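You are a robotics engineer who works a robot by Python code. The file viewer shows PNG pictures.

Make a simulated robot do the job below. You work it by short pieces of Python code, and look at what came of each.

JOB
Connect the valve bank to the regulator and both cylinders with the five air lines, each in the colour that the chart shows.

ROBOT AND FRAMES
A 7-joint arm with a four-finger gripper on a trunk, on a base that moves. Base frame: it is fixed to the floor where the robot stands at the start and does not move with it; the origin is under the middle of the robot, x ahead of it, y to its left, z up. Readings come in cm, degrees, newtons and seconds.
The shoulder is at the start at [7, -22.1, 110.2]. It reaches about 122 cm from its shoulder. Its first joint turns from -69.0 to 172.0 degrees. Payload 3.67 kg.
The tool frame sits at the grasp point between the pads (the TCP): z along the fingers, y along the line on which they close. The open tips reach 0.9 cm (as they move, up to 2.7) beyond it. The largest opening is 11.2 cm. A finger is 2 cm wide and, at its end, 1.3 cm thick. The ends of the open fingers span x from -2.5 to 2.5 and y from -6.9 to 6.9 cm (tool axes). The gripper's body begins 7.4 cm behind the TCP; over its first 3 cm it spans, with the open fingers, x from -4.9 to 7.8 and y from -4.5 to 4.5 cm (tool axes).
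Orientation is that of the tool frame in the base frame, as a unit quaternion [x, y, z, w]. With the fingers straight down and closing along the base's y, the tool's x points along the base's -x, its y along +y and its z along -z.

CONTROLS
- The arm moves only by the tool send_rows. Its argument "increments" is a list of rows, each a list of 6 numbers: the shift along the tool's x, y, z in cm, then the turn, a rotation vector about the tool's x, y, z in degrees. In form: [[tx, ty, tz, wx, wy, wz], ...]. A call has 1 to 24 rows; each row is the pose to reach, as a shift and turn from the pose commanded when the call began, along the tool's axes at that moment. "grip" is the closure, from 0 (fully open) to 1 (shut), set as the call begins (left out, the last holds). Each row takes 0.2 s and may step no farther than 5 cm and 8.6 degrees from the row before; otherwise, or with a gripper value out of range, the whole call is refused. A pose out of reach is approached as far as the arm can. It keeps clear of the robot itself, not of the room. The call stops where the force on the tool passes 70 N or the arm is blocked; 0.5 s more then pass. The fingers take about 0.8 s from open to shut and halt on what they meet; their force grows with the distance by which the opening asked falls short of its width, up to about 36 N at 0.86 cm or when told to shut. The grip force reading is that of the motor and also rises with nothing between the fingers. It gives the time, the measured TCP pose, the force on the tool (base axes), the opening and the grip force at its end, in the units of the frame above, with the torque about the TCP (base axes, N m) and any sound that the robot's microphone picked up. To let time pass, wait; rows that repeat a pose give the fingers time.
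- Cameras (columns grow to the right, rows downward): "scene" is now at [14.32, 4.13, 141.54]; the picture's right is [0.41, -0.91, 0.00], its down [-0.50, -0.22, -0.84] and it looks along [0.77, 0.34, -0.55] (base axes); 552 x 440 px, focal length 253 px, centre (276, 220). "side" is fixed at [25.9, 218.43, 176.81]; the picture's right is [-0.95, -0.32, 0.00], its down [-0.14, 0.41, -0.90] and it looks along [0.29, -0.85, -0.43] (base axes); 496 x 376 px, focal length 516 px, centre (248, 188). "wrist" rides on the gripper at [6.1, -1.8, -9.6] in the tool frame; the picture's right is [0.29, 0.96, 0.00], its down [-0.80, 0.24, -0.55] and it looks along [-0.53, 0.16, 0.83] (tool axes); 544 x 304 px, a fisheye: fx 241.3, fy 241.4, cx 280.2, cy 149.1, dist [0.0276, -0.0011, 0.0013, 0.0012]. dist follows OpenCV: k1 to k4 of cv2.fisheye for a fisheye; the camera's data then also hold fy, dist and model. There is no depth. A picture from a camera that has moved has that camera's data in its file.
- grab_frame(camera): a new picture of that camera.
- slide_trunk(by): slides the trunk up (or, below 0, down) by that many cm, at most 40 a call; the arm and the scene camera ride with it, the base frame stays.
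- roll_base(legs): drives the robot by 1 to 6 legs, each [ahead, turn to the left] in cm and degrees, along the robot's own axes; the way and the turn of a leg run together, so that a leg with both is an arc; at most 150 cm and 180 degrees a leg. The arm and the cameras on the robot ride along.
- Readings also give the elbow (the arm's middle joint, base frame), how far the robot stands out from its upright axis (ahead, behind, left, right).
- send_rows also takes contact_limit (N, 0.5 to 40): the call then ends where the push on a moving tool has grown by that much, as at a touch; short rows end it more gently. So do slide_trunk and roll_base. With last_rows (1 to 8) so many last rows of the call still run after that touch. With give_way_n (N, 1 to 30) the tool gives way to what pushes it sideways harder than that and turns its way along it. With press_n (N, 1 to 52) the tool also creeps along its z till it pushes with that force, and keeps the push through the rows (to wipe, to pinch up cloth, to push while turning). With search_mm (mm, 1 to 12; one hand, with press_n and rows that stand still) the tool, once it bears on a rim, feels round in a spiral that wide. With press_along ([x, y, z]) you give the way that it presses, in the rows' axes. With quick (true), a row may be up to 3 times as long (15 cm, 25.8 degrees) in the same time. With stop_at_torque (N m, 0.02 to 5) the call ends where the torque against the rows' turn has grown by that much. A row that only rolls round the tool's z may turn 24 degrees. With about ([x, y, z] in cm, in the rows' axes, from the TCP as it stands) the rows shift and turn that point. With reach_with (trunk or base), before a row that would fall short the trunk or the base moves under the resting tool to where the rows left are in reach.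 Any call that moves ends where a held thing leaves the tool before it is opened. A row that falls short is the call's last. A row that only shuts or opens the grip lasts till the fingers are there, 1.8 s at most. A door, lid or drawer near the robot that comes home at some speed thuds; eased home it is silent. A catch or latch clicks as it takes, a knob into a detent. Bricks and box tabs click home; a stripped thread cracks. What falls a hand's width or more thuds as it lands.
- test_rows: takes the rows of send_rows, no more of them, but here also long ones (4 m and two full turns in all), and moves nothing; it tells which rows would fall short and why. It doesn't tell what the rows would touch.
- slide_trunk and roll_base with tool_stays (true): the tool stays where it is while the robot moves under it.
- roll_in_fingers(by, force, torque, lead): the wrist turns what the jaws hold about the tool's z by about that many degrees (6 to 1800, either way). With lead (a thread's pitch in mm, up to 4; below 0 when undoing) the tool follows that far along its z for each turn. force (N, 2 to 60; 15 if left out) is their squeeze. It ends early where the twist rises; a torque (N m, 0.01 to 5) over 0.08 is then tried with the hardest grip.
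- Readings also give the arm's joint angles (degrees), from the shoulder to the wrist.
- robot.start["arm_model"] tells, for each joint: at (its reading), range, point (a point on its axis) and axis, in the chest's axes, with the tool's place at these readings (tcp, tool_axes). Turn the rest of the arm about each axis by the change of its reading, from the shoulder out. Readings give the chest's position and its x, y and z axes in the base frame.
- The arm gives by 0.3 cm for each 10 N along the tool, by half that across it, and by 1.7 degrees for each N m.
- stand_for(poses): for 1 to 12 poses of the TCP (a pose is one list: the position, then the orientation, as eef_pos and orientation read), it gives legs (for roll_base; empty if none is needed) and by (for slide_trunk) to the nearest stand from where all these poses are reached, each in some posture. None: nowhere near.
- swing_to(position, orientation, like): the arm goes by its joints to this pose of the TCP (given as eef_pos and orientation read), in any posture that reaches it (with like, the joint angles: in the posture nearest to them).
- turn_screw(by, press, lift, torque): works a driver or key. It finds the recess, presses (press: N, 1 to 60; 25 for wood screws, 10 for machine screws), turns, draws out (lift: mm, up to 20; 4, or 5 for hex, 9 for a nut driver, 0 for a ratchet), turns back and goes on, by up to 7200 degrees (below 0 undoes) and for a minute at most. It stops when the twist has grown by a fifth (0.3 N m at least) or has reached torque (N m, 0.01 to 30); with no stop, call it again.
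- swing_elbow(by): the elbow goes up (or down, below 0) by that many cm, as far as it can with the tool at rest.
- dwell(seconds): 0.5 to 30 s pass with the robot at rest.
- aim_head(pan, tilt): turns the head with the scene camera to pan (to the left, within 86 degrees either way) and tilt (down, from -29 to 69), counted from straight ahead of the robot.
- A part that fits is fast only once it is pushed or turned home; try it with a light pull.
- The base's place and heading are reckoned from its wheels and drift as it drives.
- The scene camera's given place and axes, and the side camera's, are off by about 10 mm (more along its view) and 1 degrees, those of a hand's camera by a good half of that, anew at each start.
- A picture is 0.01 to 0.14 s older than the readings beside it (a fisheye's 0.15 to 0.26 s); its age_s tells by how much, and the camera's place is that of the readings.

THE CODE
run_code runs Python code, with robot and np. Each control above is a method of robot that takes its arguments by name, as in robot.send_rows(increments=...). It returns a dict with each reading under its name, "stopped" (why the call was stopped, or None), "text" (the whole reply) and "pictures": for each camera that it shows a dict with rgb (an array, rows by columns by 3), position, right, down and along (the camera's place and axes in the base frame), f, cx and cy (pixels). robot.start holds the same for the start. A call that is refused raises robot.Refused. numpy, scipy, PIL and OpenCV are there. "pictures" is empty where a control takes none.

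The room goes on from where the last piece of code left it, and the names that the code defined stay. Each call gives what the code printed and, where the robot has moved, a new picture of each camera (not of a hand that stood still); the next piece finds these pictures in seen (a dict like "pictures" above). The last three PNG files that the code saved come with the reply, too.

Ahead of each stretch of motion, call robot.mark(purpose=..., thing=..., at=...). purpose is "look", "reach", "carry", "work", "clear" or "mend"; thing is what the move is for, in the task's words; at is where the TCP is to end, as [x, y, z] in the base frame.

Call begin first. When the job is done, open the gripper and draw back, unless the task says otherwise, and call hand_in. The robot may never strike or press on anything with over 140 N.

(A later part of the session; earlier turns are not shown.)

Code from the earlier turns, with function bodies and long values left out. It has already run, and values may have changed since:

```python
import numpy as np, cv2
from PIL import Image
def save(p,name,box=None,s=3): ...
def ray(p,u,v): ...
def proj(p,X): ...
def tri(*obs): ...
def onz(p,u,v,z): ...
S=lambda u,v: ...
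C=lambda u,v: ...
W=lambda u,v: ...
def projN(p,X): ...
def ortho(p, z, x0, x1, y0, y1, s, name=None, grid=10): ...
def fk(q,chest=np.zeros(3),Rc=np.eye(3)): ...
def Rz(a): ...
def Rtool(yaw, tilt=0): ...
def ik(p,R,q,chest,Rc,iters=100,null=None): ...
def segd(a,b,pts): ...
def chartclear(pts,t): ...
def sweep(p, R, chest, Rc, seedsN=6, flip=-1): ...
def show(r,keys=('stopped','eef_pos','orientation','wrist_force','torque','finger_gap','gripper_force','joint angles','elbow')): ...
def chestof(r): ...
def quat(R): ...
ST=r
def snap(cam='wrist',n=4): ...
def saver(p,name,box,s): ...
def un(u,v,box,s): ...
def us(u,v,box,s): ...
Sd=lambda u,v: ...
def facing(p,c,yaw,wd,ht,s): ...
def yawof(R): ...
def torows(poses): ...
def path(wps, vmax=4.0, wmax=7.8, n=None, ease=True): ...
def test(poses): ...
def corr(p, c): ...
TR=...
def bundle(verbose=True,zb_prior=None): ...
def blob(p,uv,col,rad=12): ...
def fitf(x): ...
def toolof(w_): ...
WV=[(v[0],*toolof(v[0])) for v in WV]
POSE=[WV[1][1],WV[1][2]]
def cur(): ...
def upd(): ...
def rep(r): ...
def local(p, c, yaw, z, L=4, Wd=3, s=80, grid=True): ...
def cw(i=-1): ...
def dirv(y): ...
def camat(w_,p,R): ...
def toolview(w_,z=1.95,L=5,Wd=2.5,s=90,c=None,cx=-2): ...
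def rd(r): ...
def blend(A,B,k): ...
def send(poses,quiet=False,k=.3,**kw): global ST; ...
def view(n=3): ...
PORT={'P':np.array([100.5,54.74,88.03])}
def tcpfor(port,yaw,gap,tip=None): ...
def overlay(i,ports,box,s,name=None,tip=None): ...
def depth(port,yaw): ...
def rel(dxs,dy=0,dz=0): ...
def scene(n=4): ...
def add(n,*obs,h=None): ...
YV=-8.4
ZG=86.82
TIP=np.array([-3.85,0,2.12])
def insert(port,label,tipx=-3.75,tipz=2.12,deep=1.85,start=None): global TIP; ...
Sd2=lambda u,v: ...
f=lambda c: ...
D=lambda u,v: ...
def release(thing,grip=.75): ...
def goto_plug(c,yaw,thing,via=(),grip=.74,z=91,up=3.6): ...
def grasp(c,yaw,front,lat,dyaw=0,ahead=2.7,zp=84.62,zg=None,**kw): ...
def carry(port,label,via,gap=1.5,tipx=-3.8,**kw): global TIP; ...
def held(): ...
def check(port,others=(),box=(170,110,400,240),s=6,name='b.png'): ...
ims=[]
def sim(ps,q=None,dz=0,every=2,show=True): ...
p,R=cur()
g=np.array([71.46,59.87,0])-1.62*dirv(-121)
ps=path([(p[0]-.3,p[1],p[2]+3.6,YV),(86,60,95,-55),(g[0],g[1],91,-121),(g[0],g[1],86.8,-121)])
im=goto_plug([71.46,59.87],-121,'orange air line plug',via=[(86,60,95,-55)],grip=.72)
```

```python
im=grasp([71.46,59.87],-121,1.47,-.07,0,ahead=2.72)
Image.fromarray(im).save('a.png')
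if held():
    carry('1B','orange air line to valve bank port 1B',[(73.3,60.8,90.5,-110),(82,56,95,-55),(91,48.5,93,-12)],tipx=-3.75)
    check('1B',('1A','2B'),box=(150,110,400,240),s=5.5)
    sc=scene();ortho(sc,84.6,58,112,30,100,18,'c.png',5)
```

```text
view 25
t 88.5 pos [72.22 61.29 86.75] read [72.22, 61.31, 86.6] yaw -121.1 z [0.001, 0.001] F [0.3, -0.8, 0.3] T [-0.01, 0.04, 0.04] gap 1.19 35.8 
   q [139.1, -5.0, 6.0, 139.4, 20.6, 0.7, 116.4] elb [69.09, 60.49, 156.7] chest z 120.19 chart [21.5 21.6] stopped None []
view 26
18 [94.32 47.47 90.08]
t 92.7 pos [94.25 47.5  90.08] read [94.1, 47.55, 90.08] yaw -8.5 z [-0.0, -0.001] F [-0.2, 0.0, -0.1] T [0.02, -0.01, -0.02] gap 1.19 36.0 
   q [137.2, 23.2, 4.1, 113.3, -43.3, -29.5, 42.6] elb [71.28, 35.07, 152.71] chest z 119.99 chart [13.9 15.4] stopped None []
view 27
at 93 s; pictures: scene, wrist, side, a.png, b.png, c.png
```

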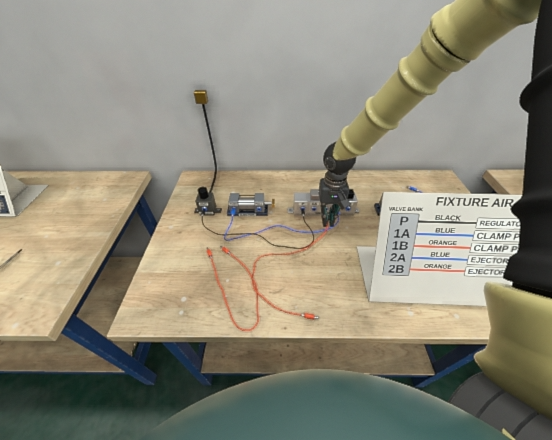

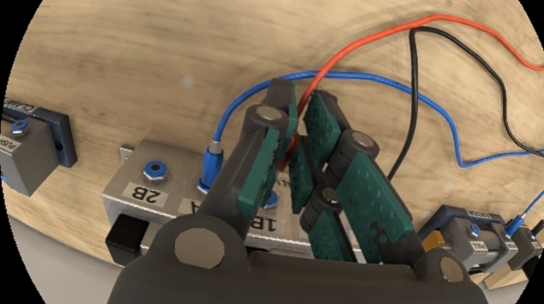

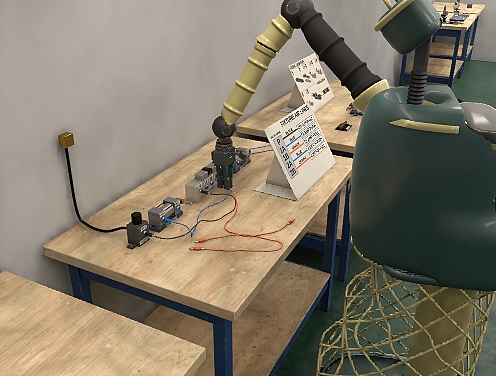

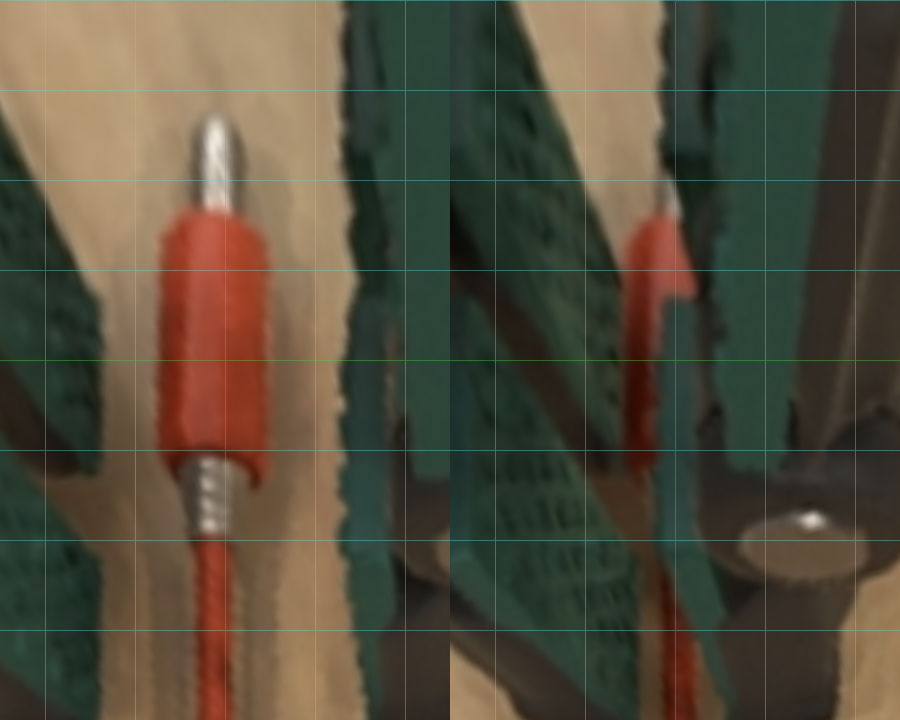

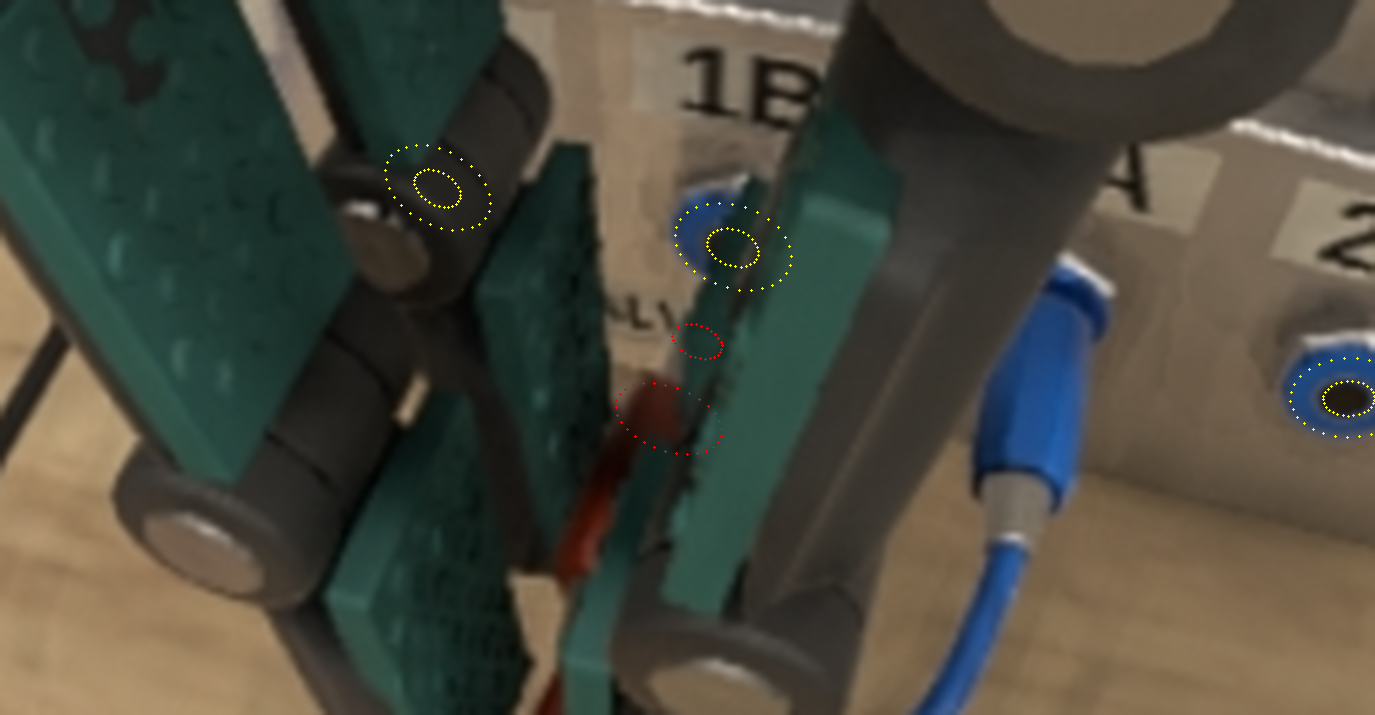

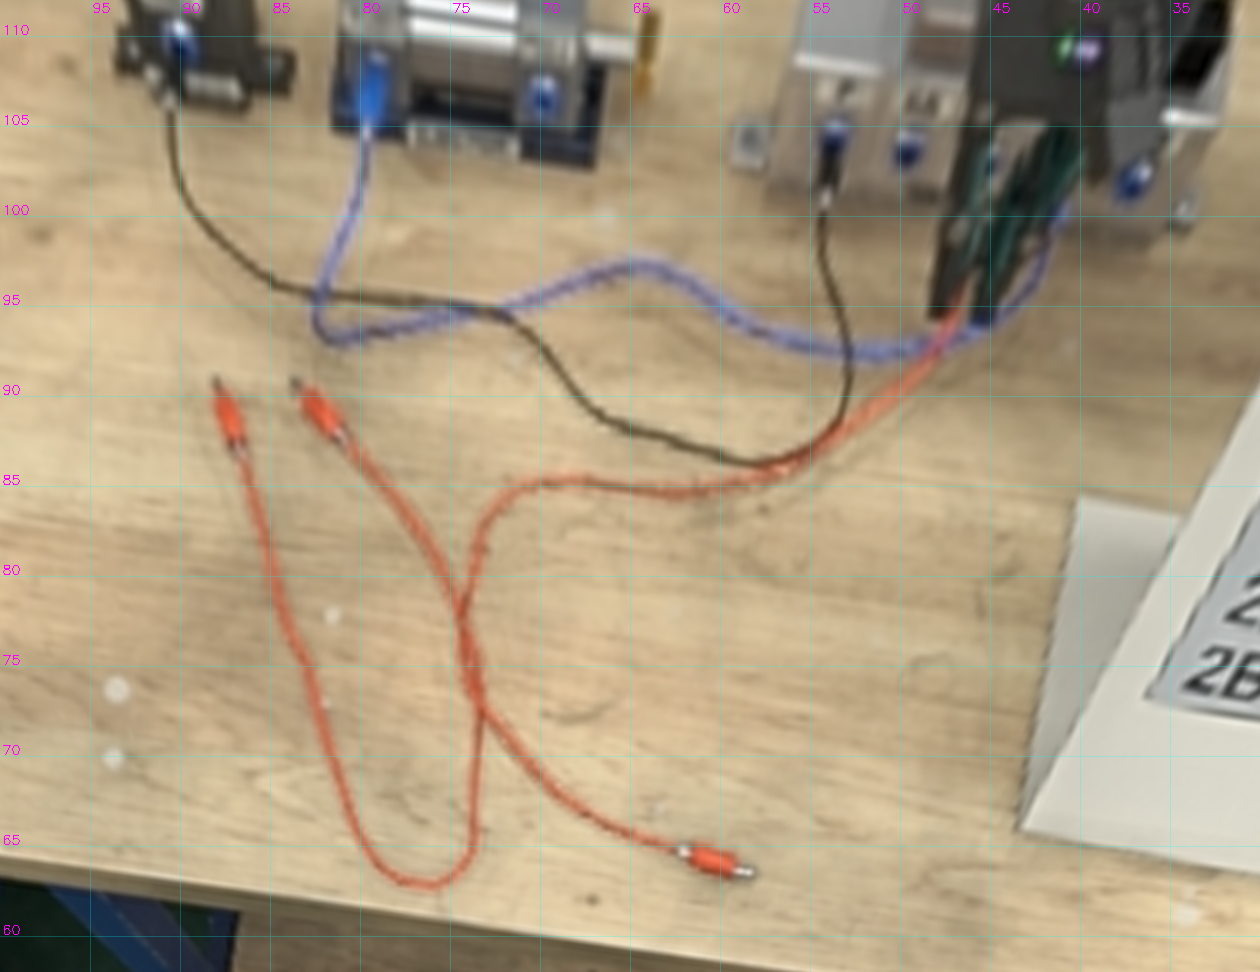

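```python
ok=insert(PORT['1B'],'orange plug into port 1B',tipx=-3.8,tipz=2.07)
w=view();sc=scene();ortho(sc,84.6,58,112,30,100,18,'a.png',5)
```

```text
t 95.7 pos [96.83 47.11 90.07] read [96.83, 47.11, 90.07] yaw -8.6 z [-0.014, -0.003] F [-23.9, 3.7, 4.2] T [0.02, 0.38, 0.01] gap 1.19 35.7 
   q [135.1, 24.4, 5.8, 108.6, -41.6, -33.3, 39.8] elb [72.33, 34.65, 151.3] chest z 120.11 chart [15.6 17.9] stopped None ['heard: snap']
depth [ 1.06 -0.02 -0.01]
t 96.6 pos [96.55 47.14 90.03] read [96.75, 47.02, 90.05] yaw -8.4 z [0.0, 0.0] F [2.1, -0.2, 0.0] T [0.05, -0.03, 0.02] gap 1.19 35.4 
   q [135.6, 24.0, 5.2, 109.5, -42.0, -31.8, 40.4] elb [72.01, 34.55, 151.88] chest z 120.09 chart [15.5 17.6] stopped None []
pull: depth [ 1.02 -0.11  0.02] force along 2.1
view 28
at 97 s; pictures: scene, wrist, side, a.png
```

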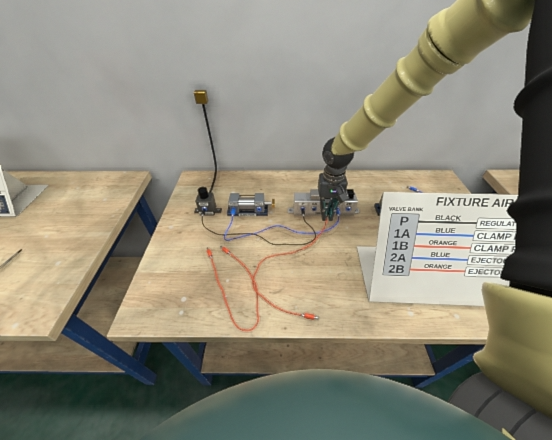

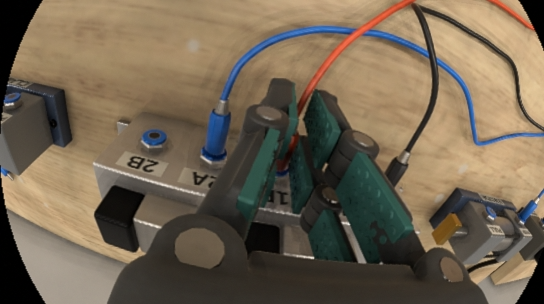

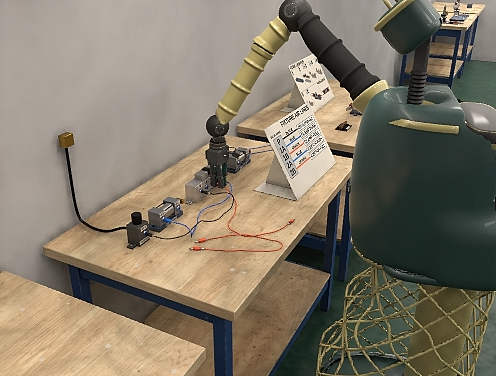

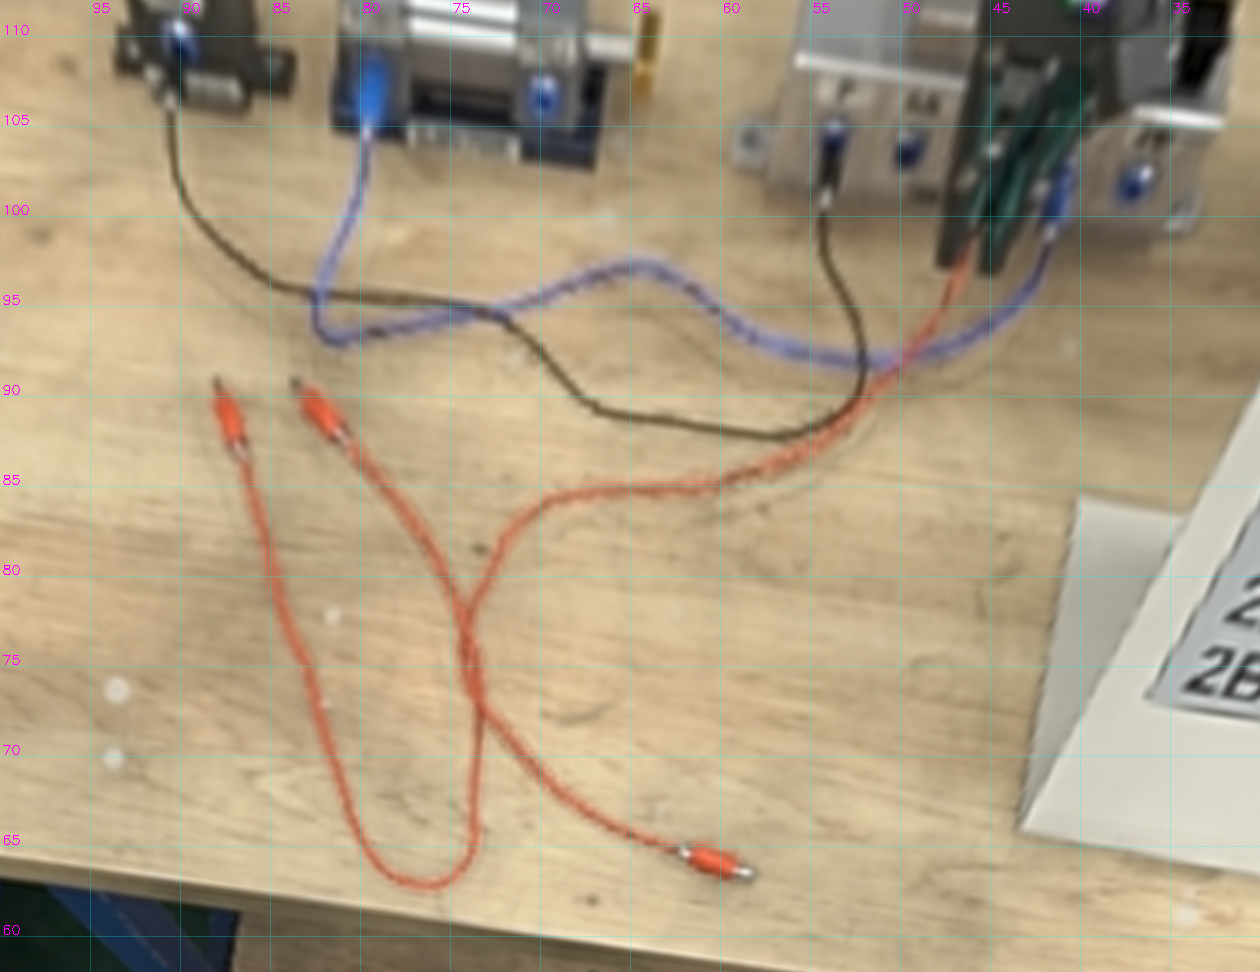

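```python
ps=rel([-.18]);r=send(ps,k=0);POSE[:]=ps[-1];print(depth(PORT['1B'],YV))
if np.array(r['wrist_force'])@dirv(YV)>4.5:
    release('orange plug in port 1B',grip=.77)
    im=goto_plug([89.1,82.2],40,'plug of the second orange air line',via=[(91,66,95.5,15)],grip=.72)
    Image.fromarray(im).save('a.png')
```

```text
t 97.0 pos [96.38 47.17 90.03] read [96.73, 47.02, 90.04] yaw -8.4 z [0.0, 0.0] F [8.2, -0.7, 0.6] T [0.01, -0.16, 0.06] gap 1.19 35.8 
   q [135.7, 23.9, 5.0, 109.7, -42.1, -31.4, 40.5] elb [71.92, 34.62, 151.95] chest z 120.09 chart [15.4 17.5] stopped None []
[ 1.01 -0.1   0.02]
12
t 100.6 pos [87.92 81.14 90.99] read [88.07, 81.1, 90.97] yaw 40.0 z [-0.001, -0.0] F [-0.2, -0.1, -0.4] T [-0.02, 0.04, 0.03] gap 3.15 0.0 
   q [130.5, 3.2, 30.4, 110.7, -47.4, -34.6, 28.4] elb [74.84, 54.98, 151.07] chest z 120.06 chart [34.6 40.6] stopped None []
view 29
at 101 s; pictures: scene, wrist, side, a.png
```

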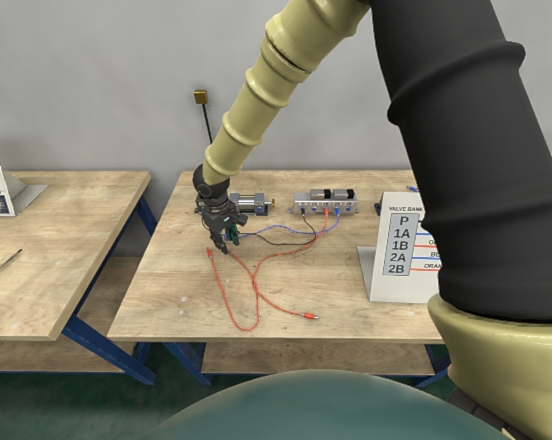

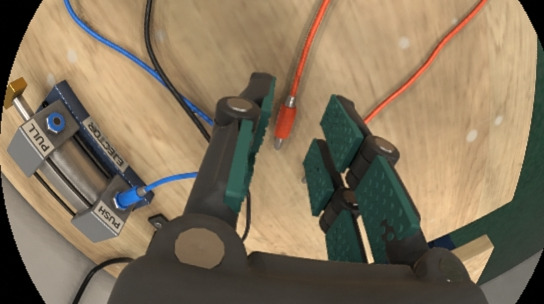

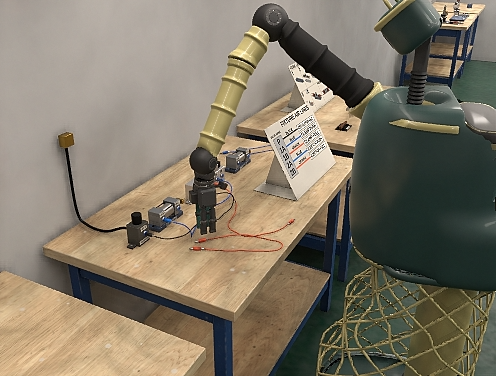

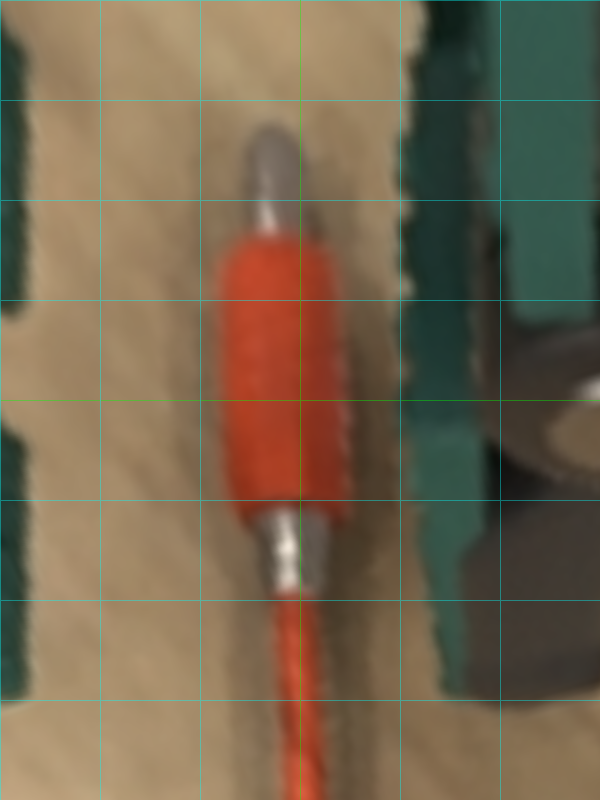

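```python
im=grasp([89.1,82.2],40,1.65,.24,3,ahead=2.72)
Image.fromarray(im).save('a.png')
if held():
    carry('2B','orange air line to valve bank port 2B',[(88,80,90.5,38),(89,68,95,8),(92.5,50,94.5,YV),(92.9,40.8,93,YV)],tipx=-3.75,vmax=3.6)
    check('2B',('2A',),box=(150,110,400,240),s=5.5)
    sc=scene();ortho(sc,84.6,58,112,30,100,18,'c.png',5)
```

```text
view 30
t 102.9 pos [87.95 81.35 86.85] read [87.94, 81.35, 86.93] yaw 43.1 z [-0.001, 0.0] F [0.4, 1.2, 1.6] T [0.05, -0.01, 0.01] gap 1.17 36.2 
   q [126.8, 1.6, 29.1, 109.7, -50.3, -31.5, 27.8] elb [76.38, 56.71, 148.8] chest z 120.21 chart [33.5 40.9] stopped None []
view 31
16 [93.15 39.56 90.08]
t 106.6 pos [93.12 39.44 90.03] read [93.04, 39.15, 89.91] yaw -8.4 z [0.001, 0.002] F [-0.2, 0.1, -0.4] T [-0.02, -0.01, -0.01] gap 1.17 35.9 
   q [140.1, 29.7, -1.7, 113.6, -45.9, -29.7, 36.5] elb [68.66, 29.17, 152.31] chest z 120.22 chart [12.  12.8] stopped None []
view 32
at 107 s; pictures: scene, wrist, side, a.png, b.png, c.png
```

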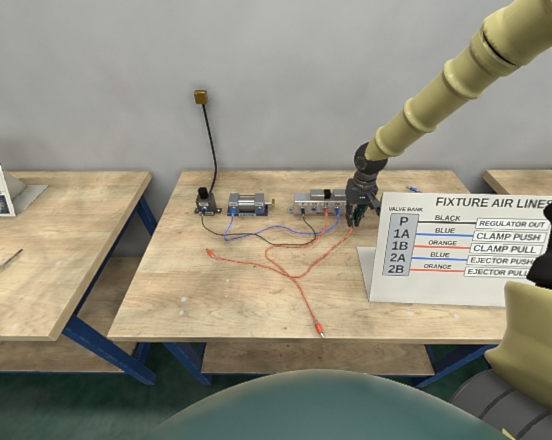

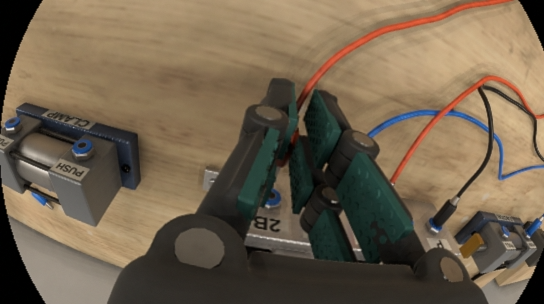

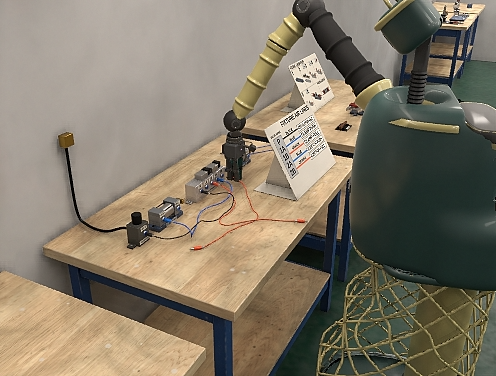

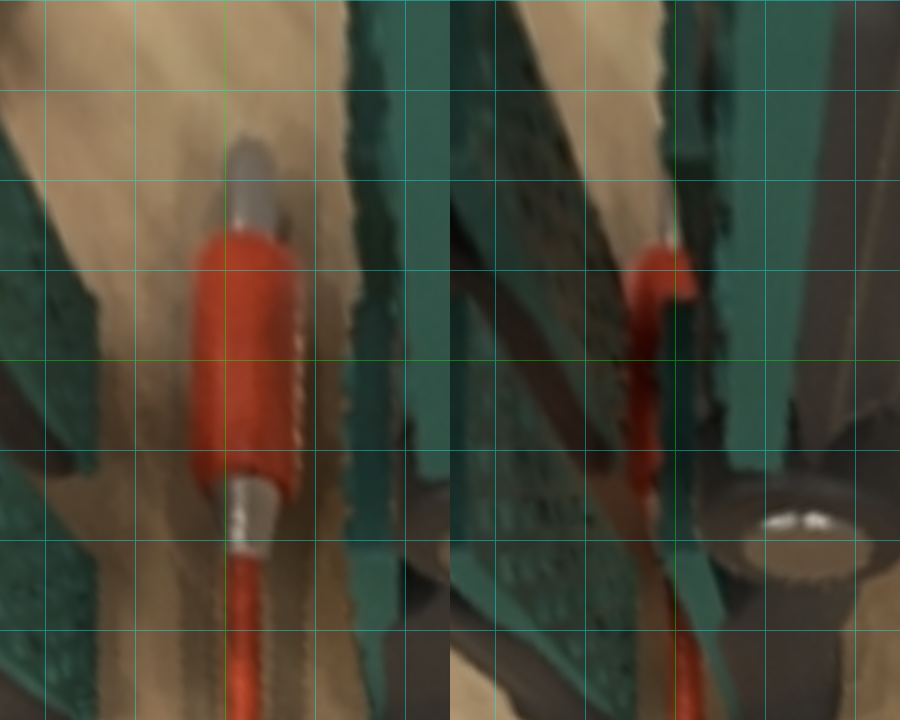

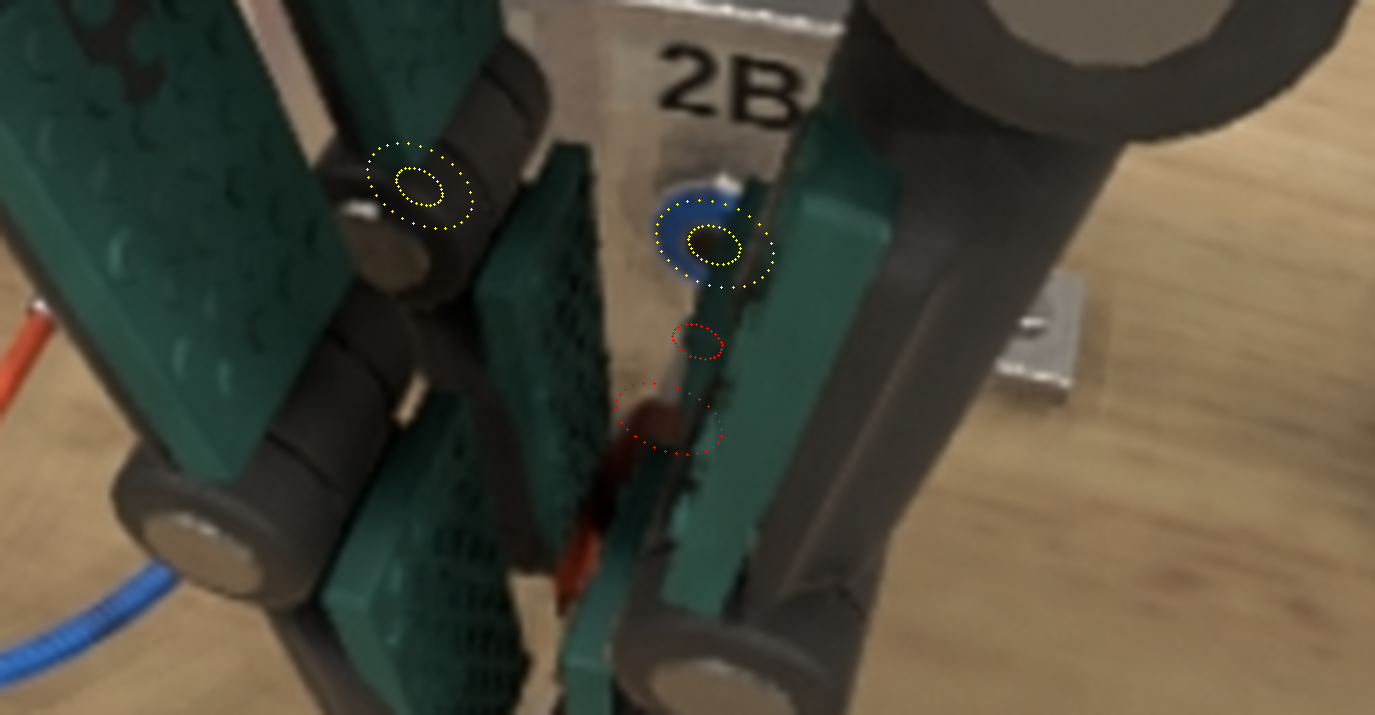

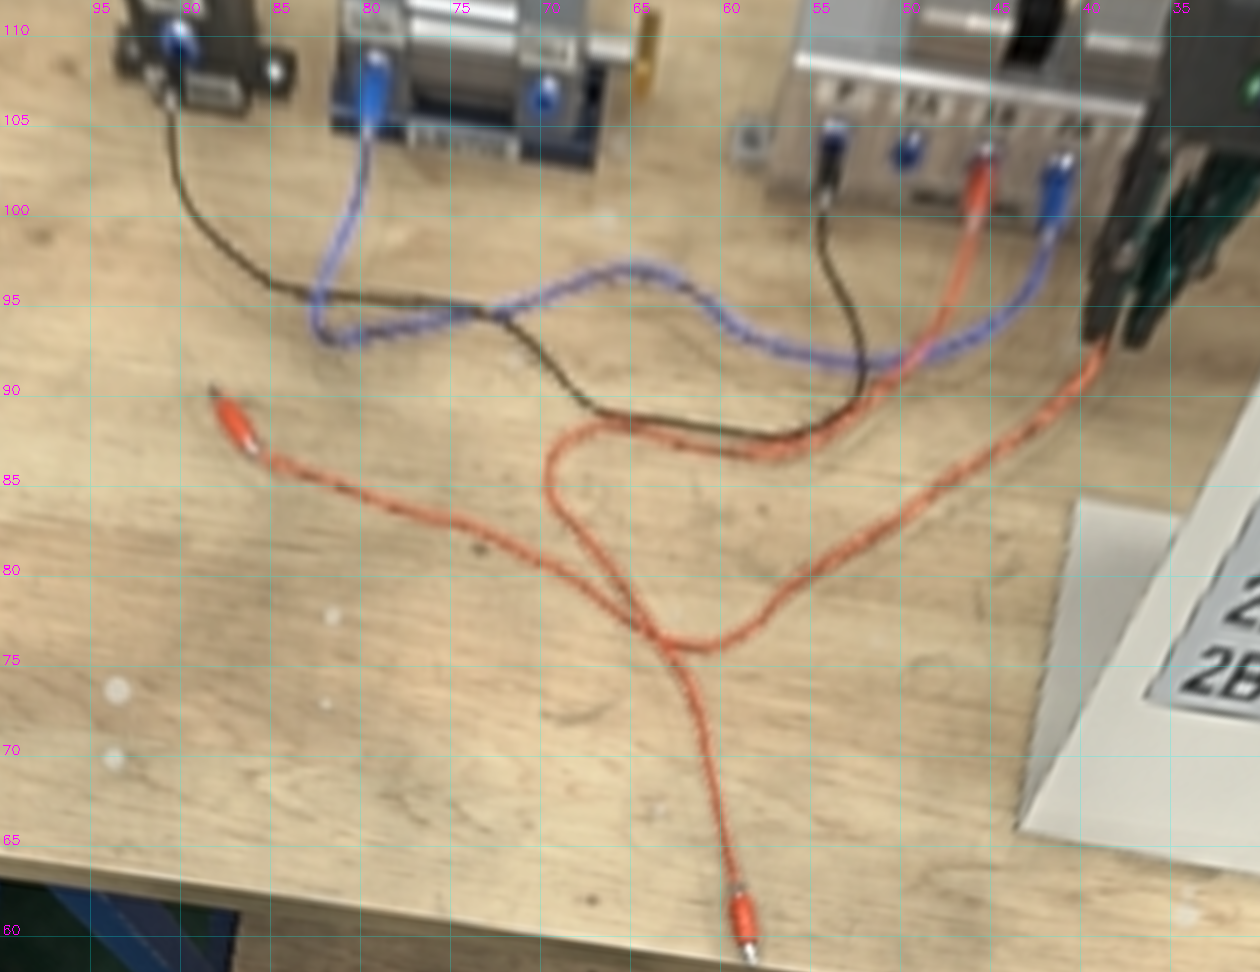

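```python
POSE[:]=(WV[-1][1],WV[-1][2])
def insert(port,label,tipx=-3.75,tipz=2.12,deep=1.85):
    global TIP
    TIP=np.array([tipx,0,tipz])
    robot.mark(purpose='work',thing='push the '+label,at=tcpfor(port,YV,-1.03).round(1).tolist())
    g0=-((cur()[0]+cur()[1]@TIP-port)@dirv(YV))
    gaps=[g for g in(1.6,1.1,.65,.3) if g<g0-.2]+list(np.linspace(.05,-deep,11))
    ps=[(tcpfor(port,YV,g),Rtool(YV)) for g in gaps]
    r=send(ps,contact_limit=26,k=0);d=depth(port,YV);print('depth',d)
    if r['stopped'] is None: POSE[:]=ps[-1]
    if 'snap' not in r['text'] or r['stopped'] is not None: print('CHECK');return False
    F=-np.array(r['wrist_force'])@dirv(YV)
    ps=[(tcpfor(port,YV,-g),Rtool(YV)) for g in(1.4,1.0,min(.72,deep-.04*F-.27))]
    r=send(ps,k=0);POSE[:]=ps[-1];print('pull: depth',depth(port,YV),'force along',round(np.array(r['wrist_force'])@dirv(YV),1))
    return True
ok=insert(PORT['2B'],'orange plug into port 2B',tipx=-3.7,tipz=2.22)
w=view();sc=scene();ortho(sc,84.6,52,112,30,100,17,'a.png',5)
saver(WV[32][0],'b.png',(0,90,150,230),8);saver(WV[-1][0],'c.png',(0,70,150,210),8)
```

```text
t 109.6 pos [95.69 39.2  90.4 ] read [95.69, 39.2, 90.4] yaw -8.8 z [-0.01, 0.001] F [-18.2, -2.1, 4.7] T [-0.09, 0.24, -0.14] gap 1.17 35.4 
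   q [138.1, 30.2, 0.5, 109.1, -43.6, -33.7, 34.5] elb [69.57, 28.95, 151.2] chest z 120.15 chart [14.3 15.7] stopped None ['heard: snap']
depth [ 0.99 -0.01  0.18]
t 110.4 pos [95.39 39.23 90.18] read [95.75, 39.21, 90.26] yaw -8.4 z [0.0, 0.0] F [7.4, -9.1, -0.2] T [-0.23, -0.18, -0.27] gap 1.17 35.4 
   q [138.8, 29.7, -0.1, 110.1, -44.5, -32.1, 35.6] elb [69.17, 29.31, 151.62] chest z 120.07 chart [14.3 15.5] stopped None []
pull: depth [ 1.09 -0.    0.1 ] force along 8.6
view 33
at 110 s; pictures: scene, wrist, side, a.png, b.png, c.png
```

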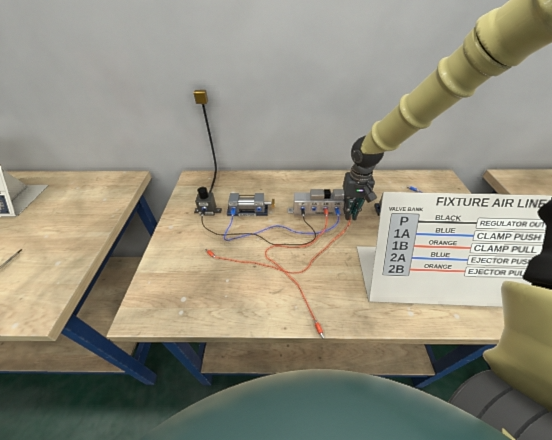

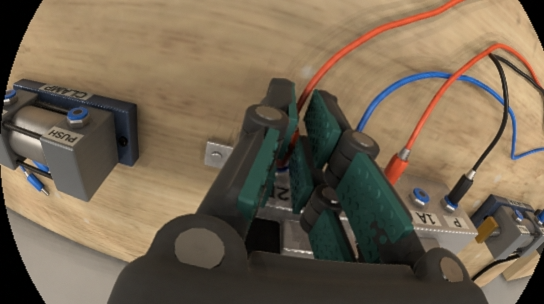

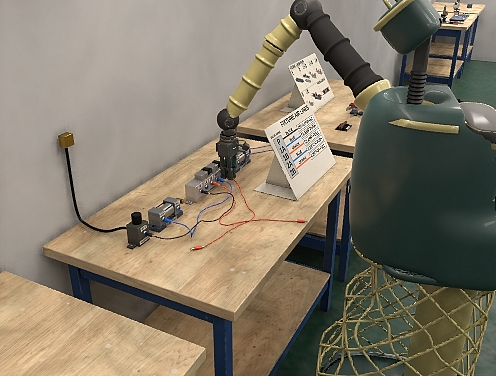

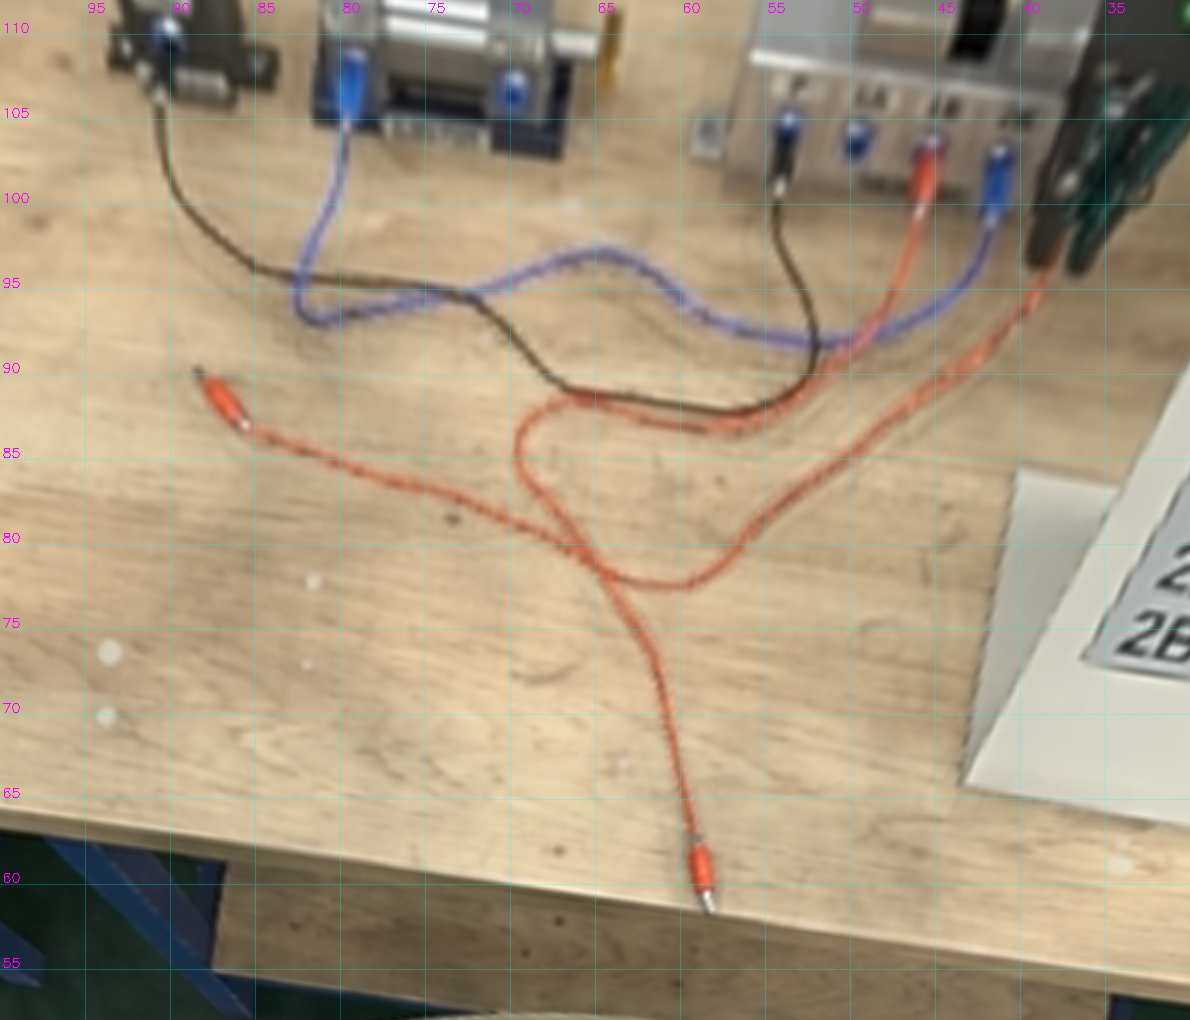

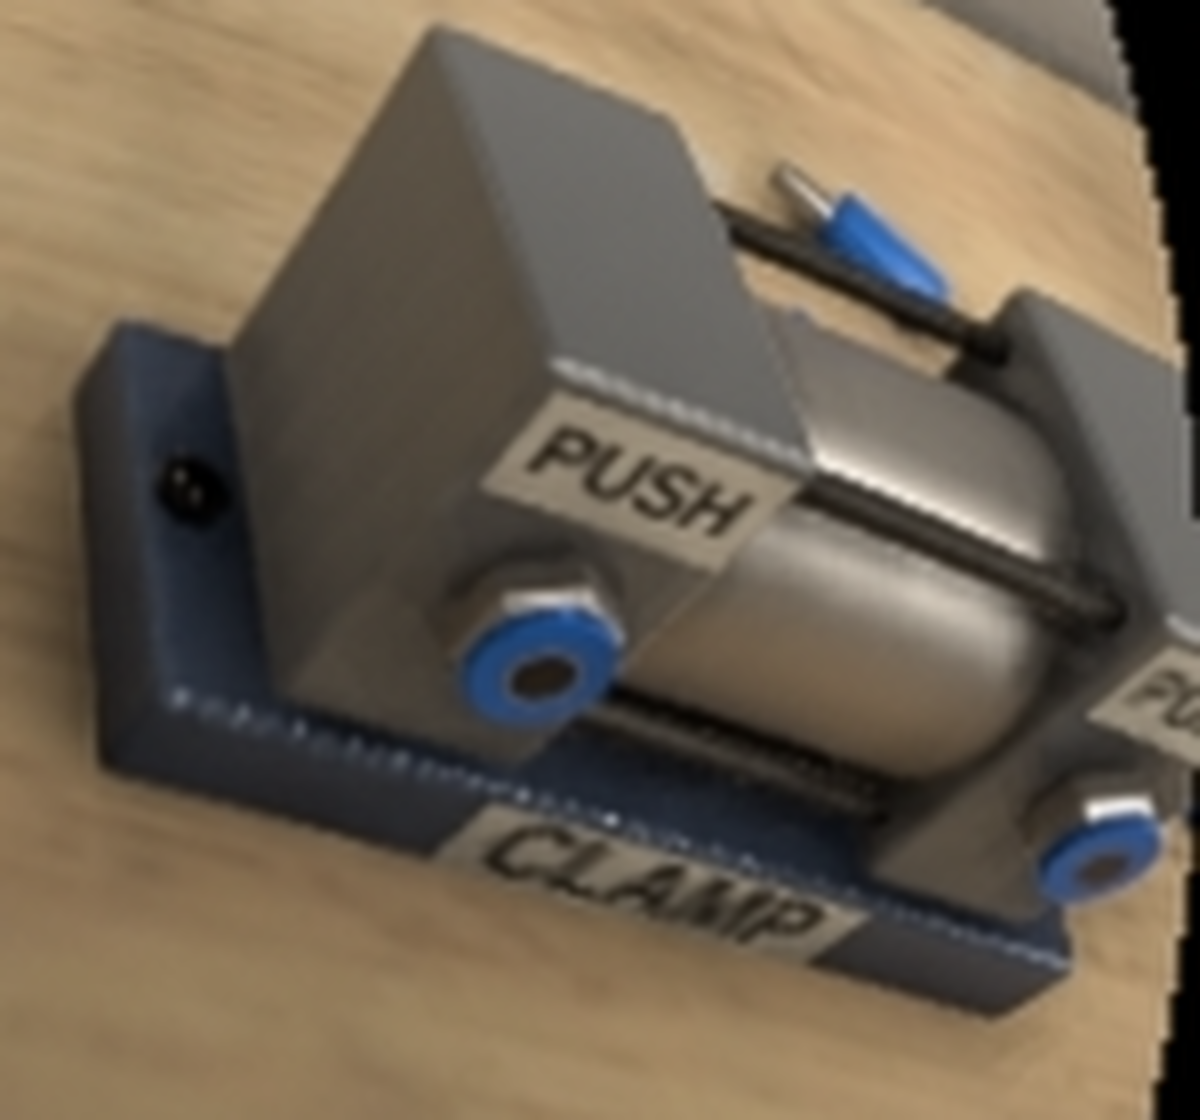

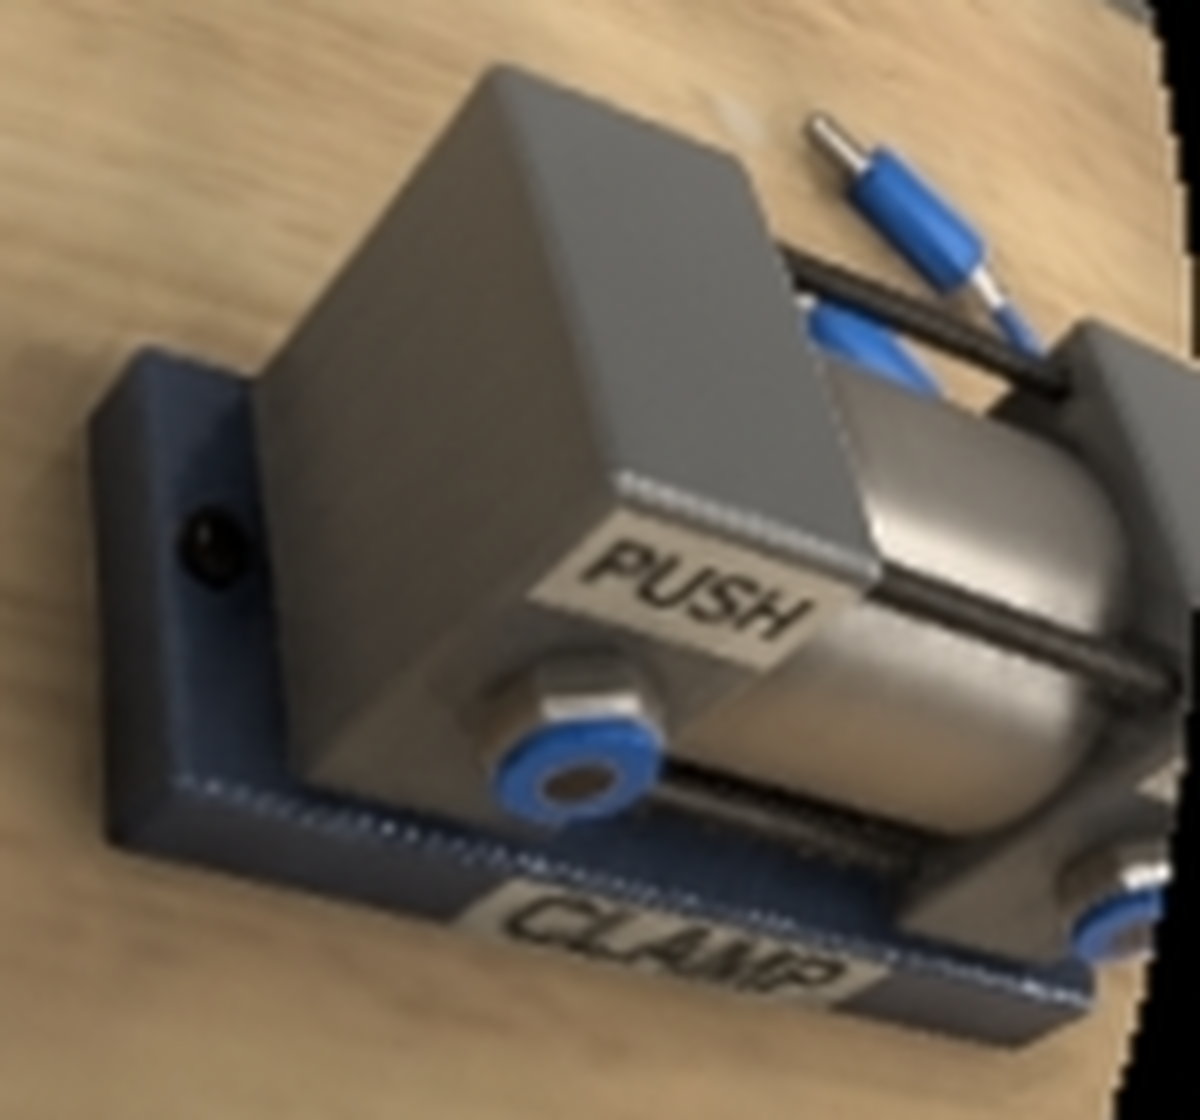

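```python
POSE[0]=POSE[0]+[0.02,.16,0]
b32=(0,90,150,230);b33=(0,70,150,210)
print('cpush',onz(cw(32),*un(543,678,b32,8),87.97),onz(cw(33),*un(580,783,b33,8),87.97),onz(cw(5),*TR['cpush'][0][0][1:],87.97))
print('cpull',onz(cw(32),*un(1108,868,b32,8),87.97))
print('blue far',onz(cw(33),*un(916,218,b33,8),84.6),onz(cw(33),*un(818,124,b33,8),84.6),onz(cw(33),*un(990,290,b33,8),84.6))
print('blue near',onz(cw(33),*un(872,358,b33,8),84.6))
print('clamp rear corners',onz(cw(33),*un(500,62,b33,8),91.0),onz(cw(33),*un(1088,318,b33,8),91.0),'front top',onz(cw(33),*un(620,473,b33,8),91.0))
PORT['cpush']=np.array([96.22,24.55,87.97]);PORT['cpull']=PORT['cpush']+9*dirv(YV-90);print(PORT['cpull'])
keep=cur()
for dz in (14,):
    POSE[0]=keep[0]+[0,0,dz];p,R=cur();g=np.array([61,58.75,0])-1.62*dirv(-168)
    ps=path([(88,56,101,-50),(72,60,96,-125),(g[0],g[1],91,-168),(g[0],g[1],86.8,-168)]);print(len(ps))
    q=sim(ps,dz=dz,every=3)
    POSE[:]=ps[-1];t=tcpfor(PORT['cpull'],YV,1.5)
    ps=path([(64,59.3,91,-158),(76,59,96,-90),(89,55,95.5,-25),(93,43,94.5,YV),(90.7,24,93.5,YV),(*t,YV)]);print(len(ps))
    q=sim(ps,q=q,dz=dz,every=3)
POSE[:]=keep
```

```text
cpush [96.16 24.52 87.97] [95.94 24.62 87.97] [96.24 24.51 87.97]
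cpull [94.87 15.51 87.97]
blue far [109.08   7.55  84.6 ] [110.81   9.19  84.6 ] [107.8    6.22  84.6 ]
blue near [105.47  11.2   84.6 ]
clamp rear corners [101.32  25.78  91.  ] [100.06  17.36  91.  ] front top [96.84 26.47 91.  ]
[94.91 15.65 87.97]
24
[ 95.  41. 104.] -11 [138.  28.   0. 111. -43. -31.  38.] [ 70.  31. 166.] [21.6 14.8] 0.0
[ 92.  51. 102.] -31 [136.  15.   1. 117. -33. -22.  61.] [ 72.  42. 168.] [20.5 14.8] 0.01
[ 87.  56. 101.] -54 [135.   6.   2. 122. -21. -15.  79.] [ 73.  51. 168.] [20.9 16.7] 0.01
[83. 58. 99.] -77 [135.   0.   2. 127.  -9.  -8.  94.] [ 72.  56. 168.] [20.5 17.3] 0.01
[78. 60. 98.] -100 [134.  -3.   3. 133.   4.  -2. 107.] [ 72.  59. 168.] [20.9 18.5] 0.01
[72. 60. 96.] -123 [132.  -3.   5. 138.  16.   5. 120.] [ 73.  59. 166.] [21.8 20.3] 0.01
[67. 60. 95.] -146 [129.   1.   8. 143.  27.  15. 131.] [ 76.  56. 164.] [23.3 22.5] 0.01
[63. 59. 91.] -168 [120.   9.  12. 144.  33.  29. 144.] [ 80.  49. 157.] [23.5 24.4] 2.02
[63. 59. 87.] -168 [114.  10.  12. 142.  30.  32. 145.] [ 83.  48. 151.] [21.8 25.1] 0.0
min clearance [20.3 14. ]
31
[63. 59. 88.] -165 [116.   9.  12. 143.  30.  30. 143.] [ 82.  49. 153.] [22.6 24.9] 0.0
[66. 59. 93.] -144 [126.   2.   8. 143.  25.  18. 131.] [ 78.  55. 162.] [23.3 22.9] 0.01
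[70. 59. 95.] -121 [130.  -2.   5. 140.  15.  10. 119.] [ 75.  58. 165.] [21.7 20.6] 0.01
[74. 59. 96.] -99 [132.  -3.   3. 136.   3.   3. 108.] [ 74.  59. 166.] [20.3 18.8] 0.01
[79. 59. 96.] -76 [132.  -2.   2. 130. -10.  -1.  95.] [ 74.  58. 166.] [19.2 17.6] 0.01
[83. 58. 96.] -53 [131.   2.   2. 125. -22.  -6.  82.] [ 75.  55. 165.] [18.5 16.8] 0.01
[88. 56. 96.] -30 [129.   8.   3. 119. -35. -12.  67.] [ 76.  49. 164.] [18.  16.4] 0.01
[92. 47. 95.] -11 [128.  20.   2. 113. -46. -20.  48.] [ 76.  38. 161.] [15.1 13.6] 0.02
[92. 35. 94.] -8 [130.  32.  -3. 110. -51. -23.  37.] [ 73.  28. 160.] [14.2 12.9] 0.01
[91. 24. 93.] -8 [134.  43.  -9. 107. -53. -26.  27.] [ 68.  19. 158.] [13.9 13. ] 0.02
[90. 16. 90.] -8 [133.  50. -10. 101. -54. -28.  20.] [ 65.  14. 154.] [12.4 13.2] 0.0
min clearance [12.4 12.8]
at 110 s; pictures: none, as the robot has not moved
```

```python
keep=cur();dz=18
POSE[0]=keep[0]+[0,0,dz];g=np.array([61,58.75,0])-1.62*dirv(-168)
way=[(88,56,102,-50),(72,60,95.5,-125),(g[0],g[1],90.5,-168)]
q=sim(path(way+[(g[0],g[1],86.8,-168)]),dz=dz,every=4)
POSE[:]=keep
release('orange plug in port 2B',grip=.77)
robot.mark(purpose='reach',thing='free plug of the first orange air line',at=[round(g[0],1),round(g[1],1),ZG])
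r=robot.slide_trunk(by=dz);ST=r;POSE[:]=blend((cur()[0]+[0,0,dz],cur()[1]),rd(r),.4);rep(r)
ps=path(way);print(len(ps));t=robot.test_rows(increments=torows(ps))['text'];print(t)
if 'every row is in reach' in t:
    send(ps,grip=.72);view();Image.fromarray(local(cw(),[61,58.75],-168,84.62,s=100,Wd=3)).save('a.png')
```

```text
[ 95.  41. 108.] -11 [138.  28.   0. 111. -44. -31.  38.] [ 70.  31. 170.] [24.5 14.8] 0.0
[ 90.  53. 104.] -38 [133.  11.   2. 118. -30. -18.  67.] [ 74.  46. 170.] [21.9 15.7] 0.01
[ 84.  58. 100.] -68 [131.   1.   1. 124. -13.  -7.  89.] [ 75.  55. 169.] [20.7 17. ] 0.01
[78. 59. 98.] -99 [129.  -3.   2. 130.   4.   1. 107.] [ 75.  59. 168.] [20.8 18.5] 0.01
[71. 60. 95.] -130 [125.  -1.   6. 137.  20.  12. 122.] [ 78.  58. 165.] [22.  20.9] 0.01
[64. 59. 93.] -160 [118.   8.  11. 142.  31.  27. 139.] [ 81.  51. 159.] [24.1 24.1] 0.01
[63. 59. 87.] -168 [108.  12.  13. 139.  29.  34. 144.] [ 84.  47. 150.] [21.3 25.1] 0.0
min clearance [20.6 14. ]
t 114.2 pos [ 95.6   39.34 108.2 ] read [95.58, 39.31, 108.24] yaw -8.4 z [-0.001, -0.001] F [0.6, 0.1, 0.6] T [0.03, -0.01, 0.01] gap 2.59 0.1 
   q [138.5, 30.2, 0.4, 110.0, -44.9, -32.9, 35.6] elb [69.16, 29.32, 169.26] chest z 138.08 chart [25.2 15.4] stopped None []
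23
every row is in reach
t 119.2 pos [62.59 59.09 90.52] read [62.61, 59.1, 90.56] yaw -168.0 z [0.001, 0.0] F [0.3, -1.0, 0.0] T [0.01, -0.01, 0.01] gap 3.09 0.1 
   q [113.1, 10.7, 12.6, 142.2, 30.5, 32.5, 144.6] elb [82.44, 48.03, 155.03] chest z 138.08 chart [23.4 25.1] stopped None []
view 34
at 119 s; pictures: scene, wrist, side, a.png
```

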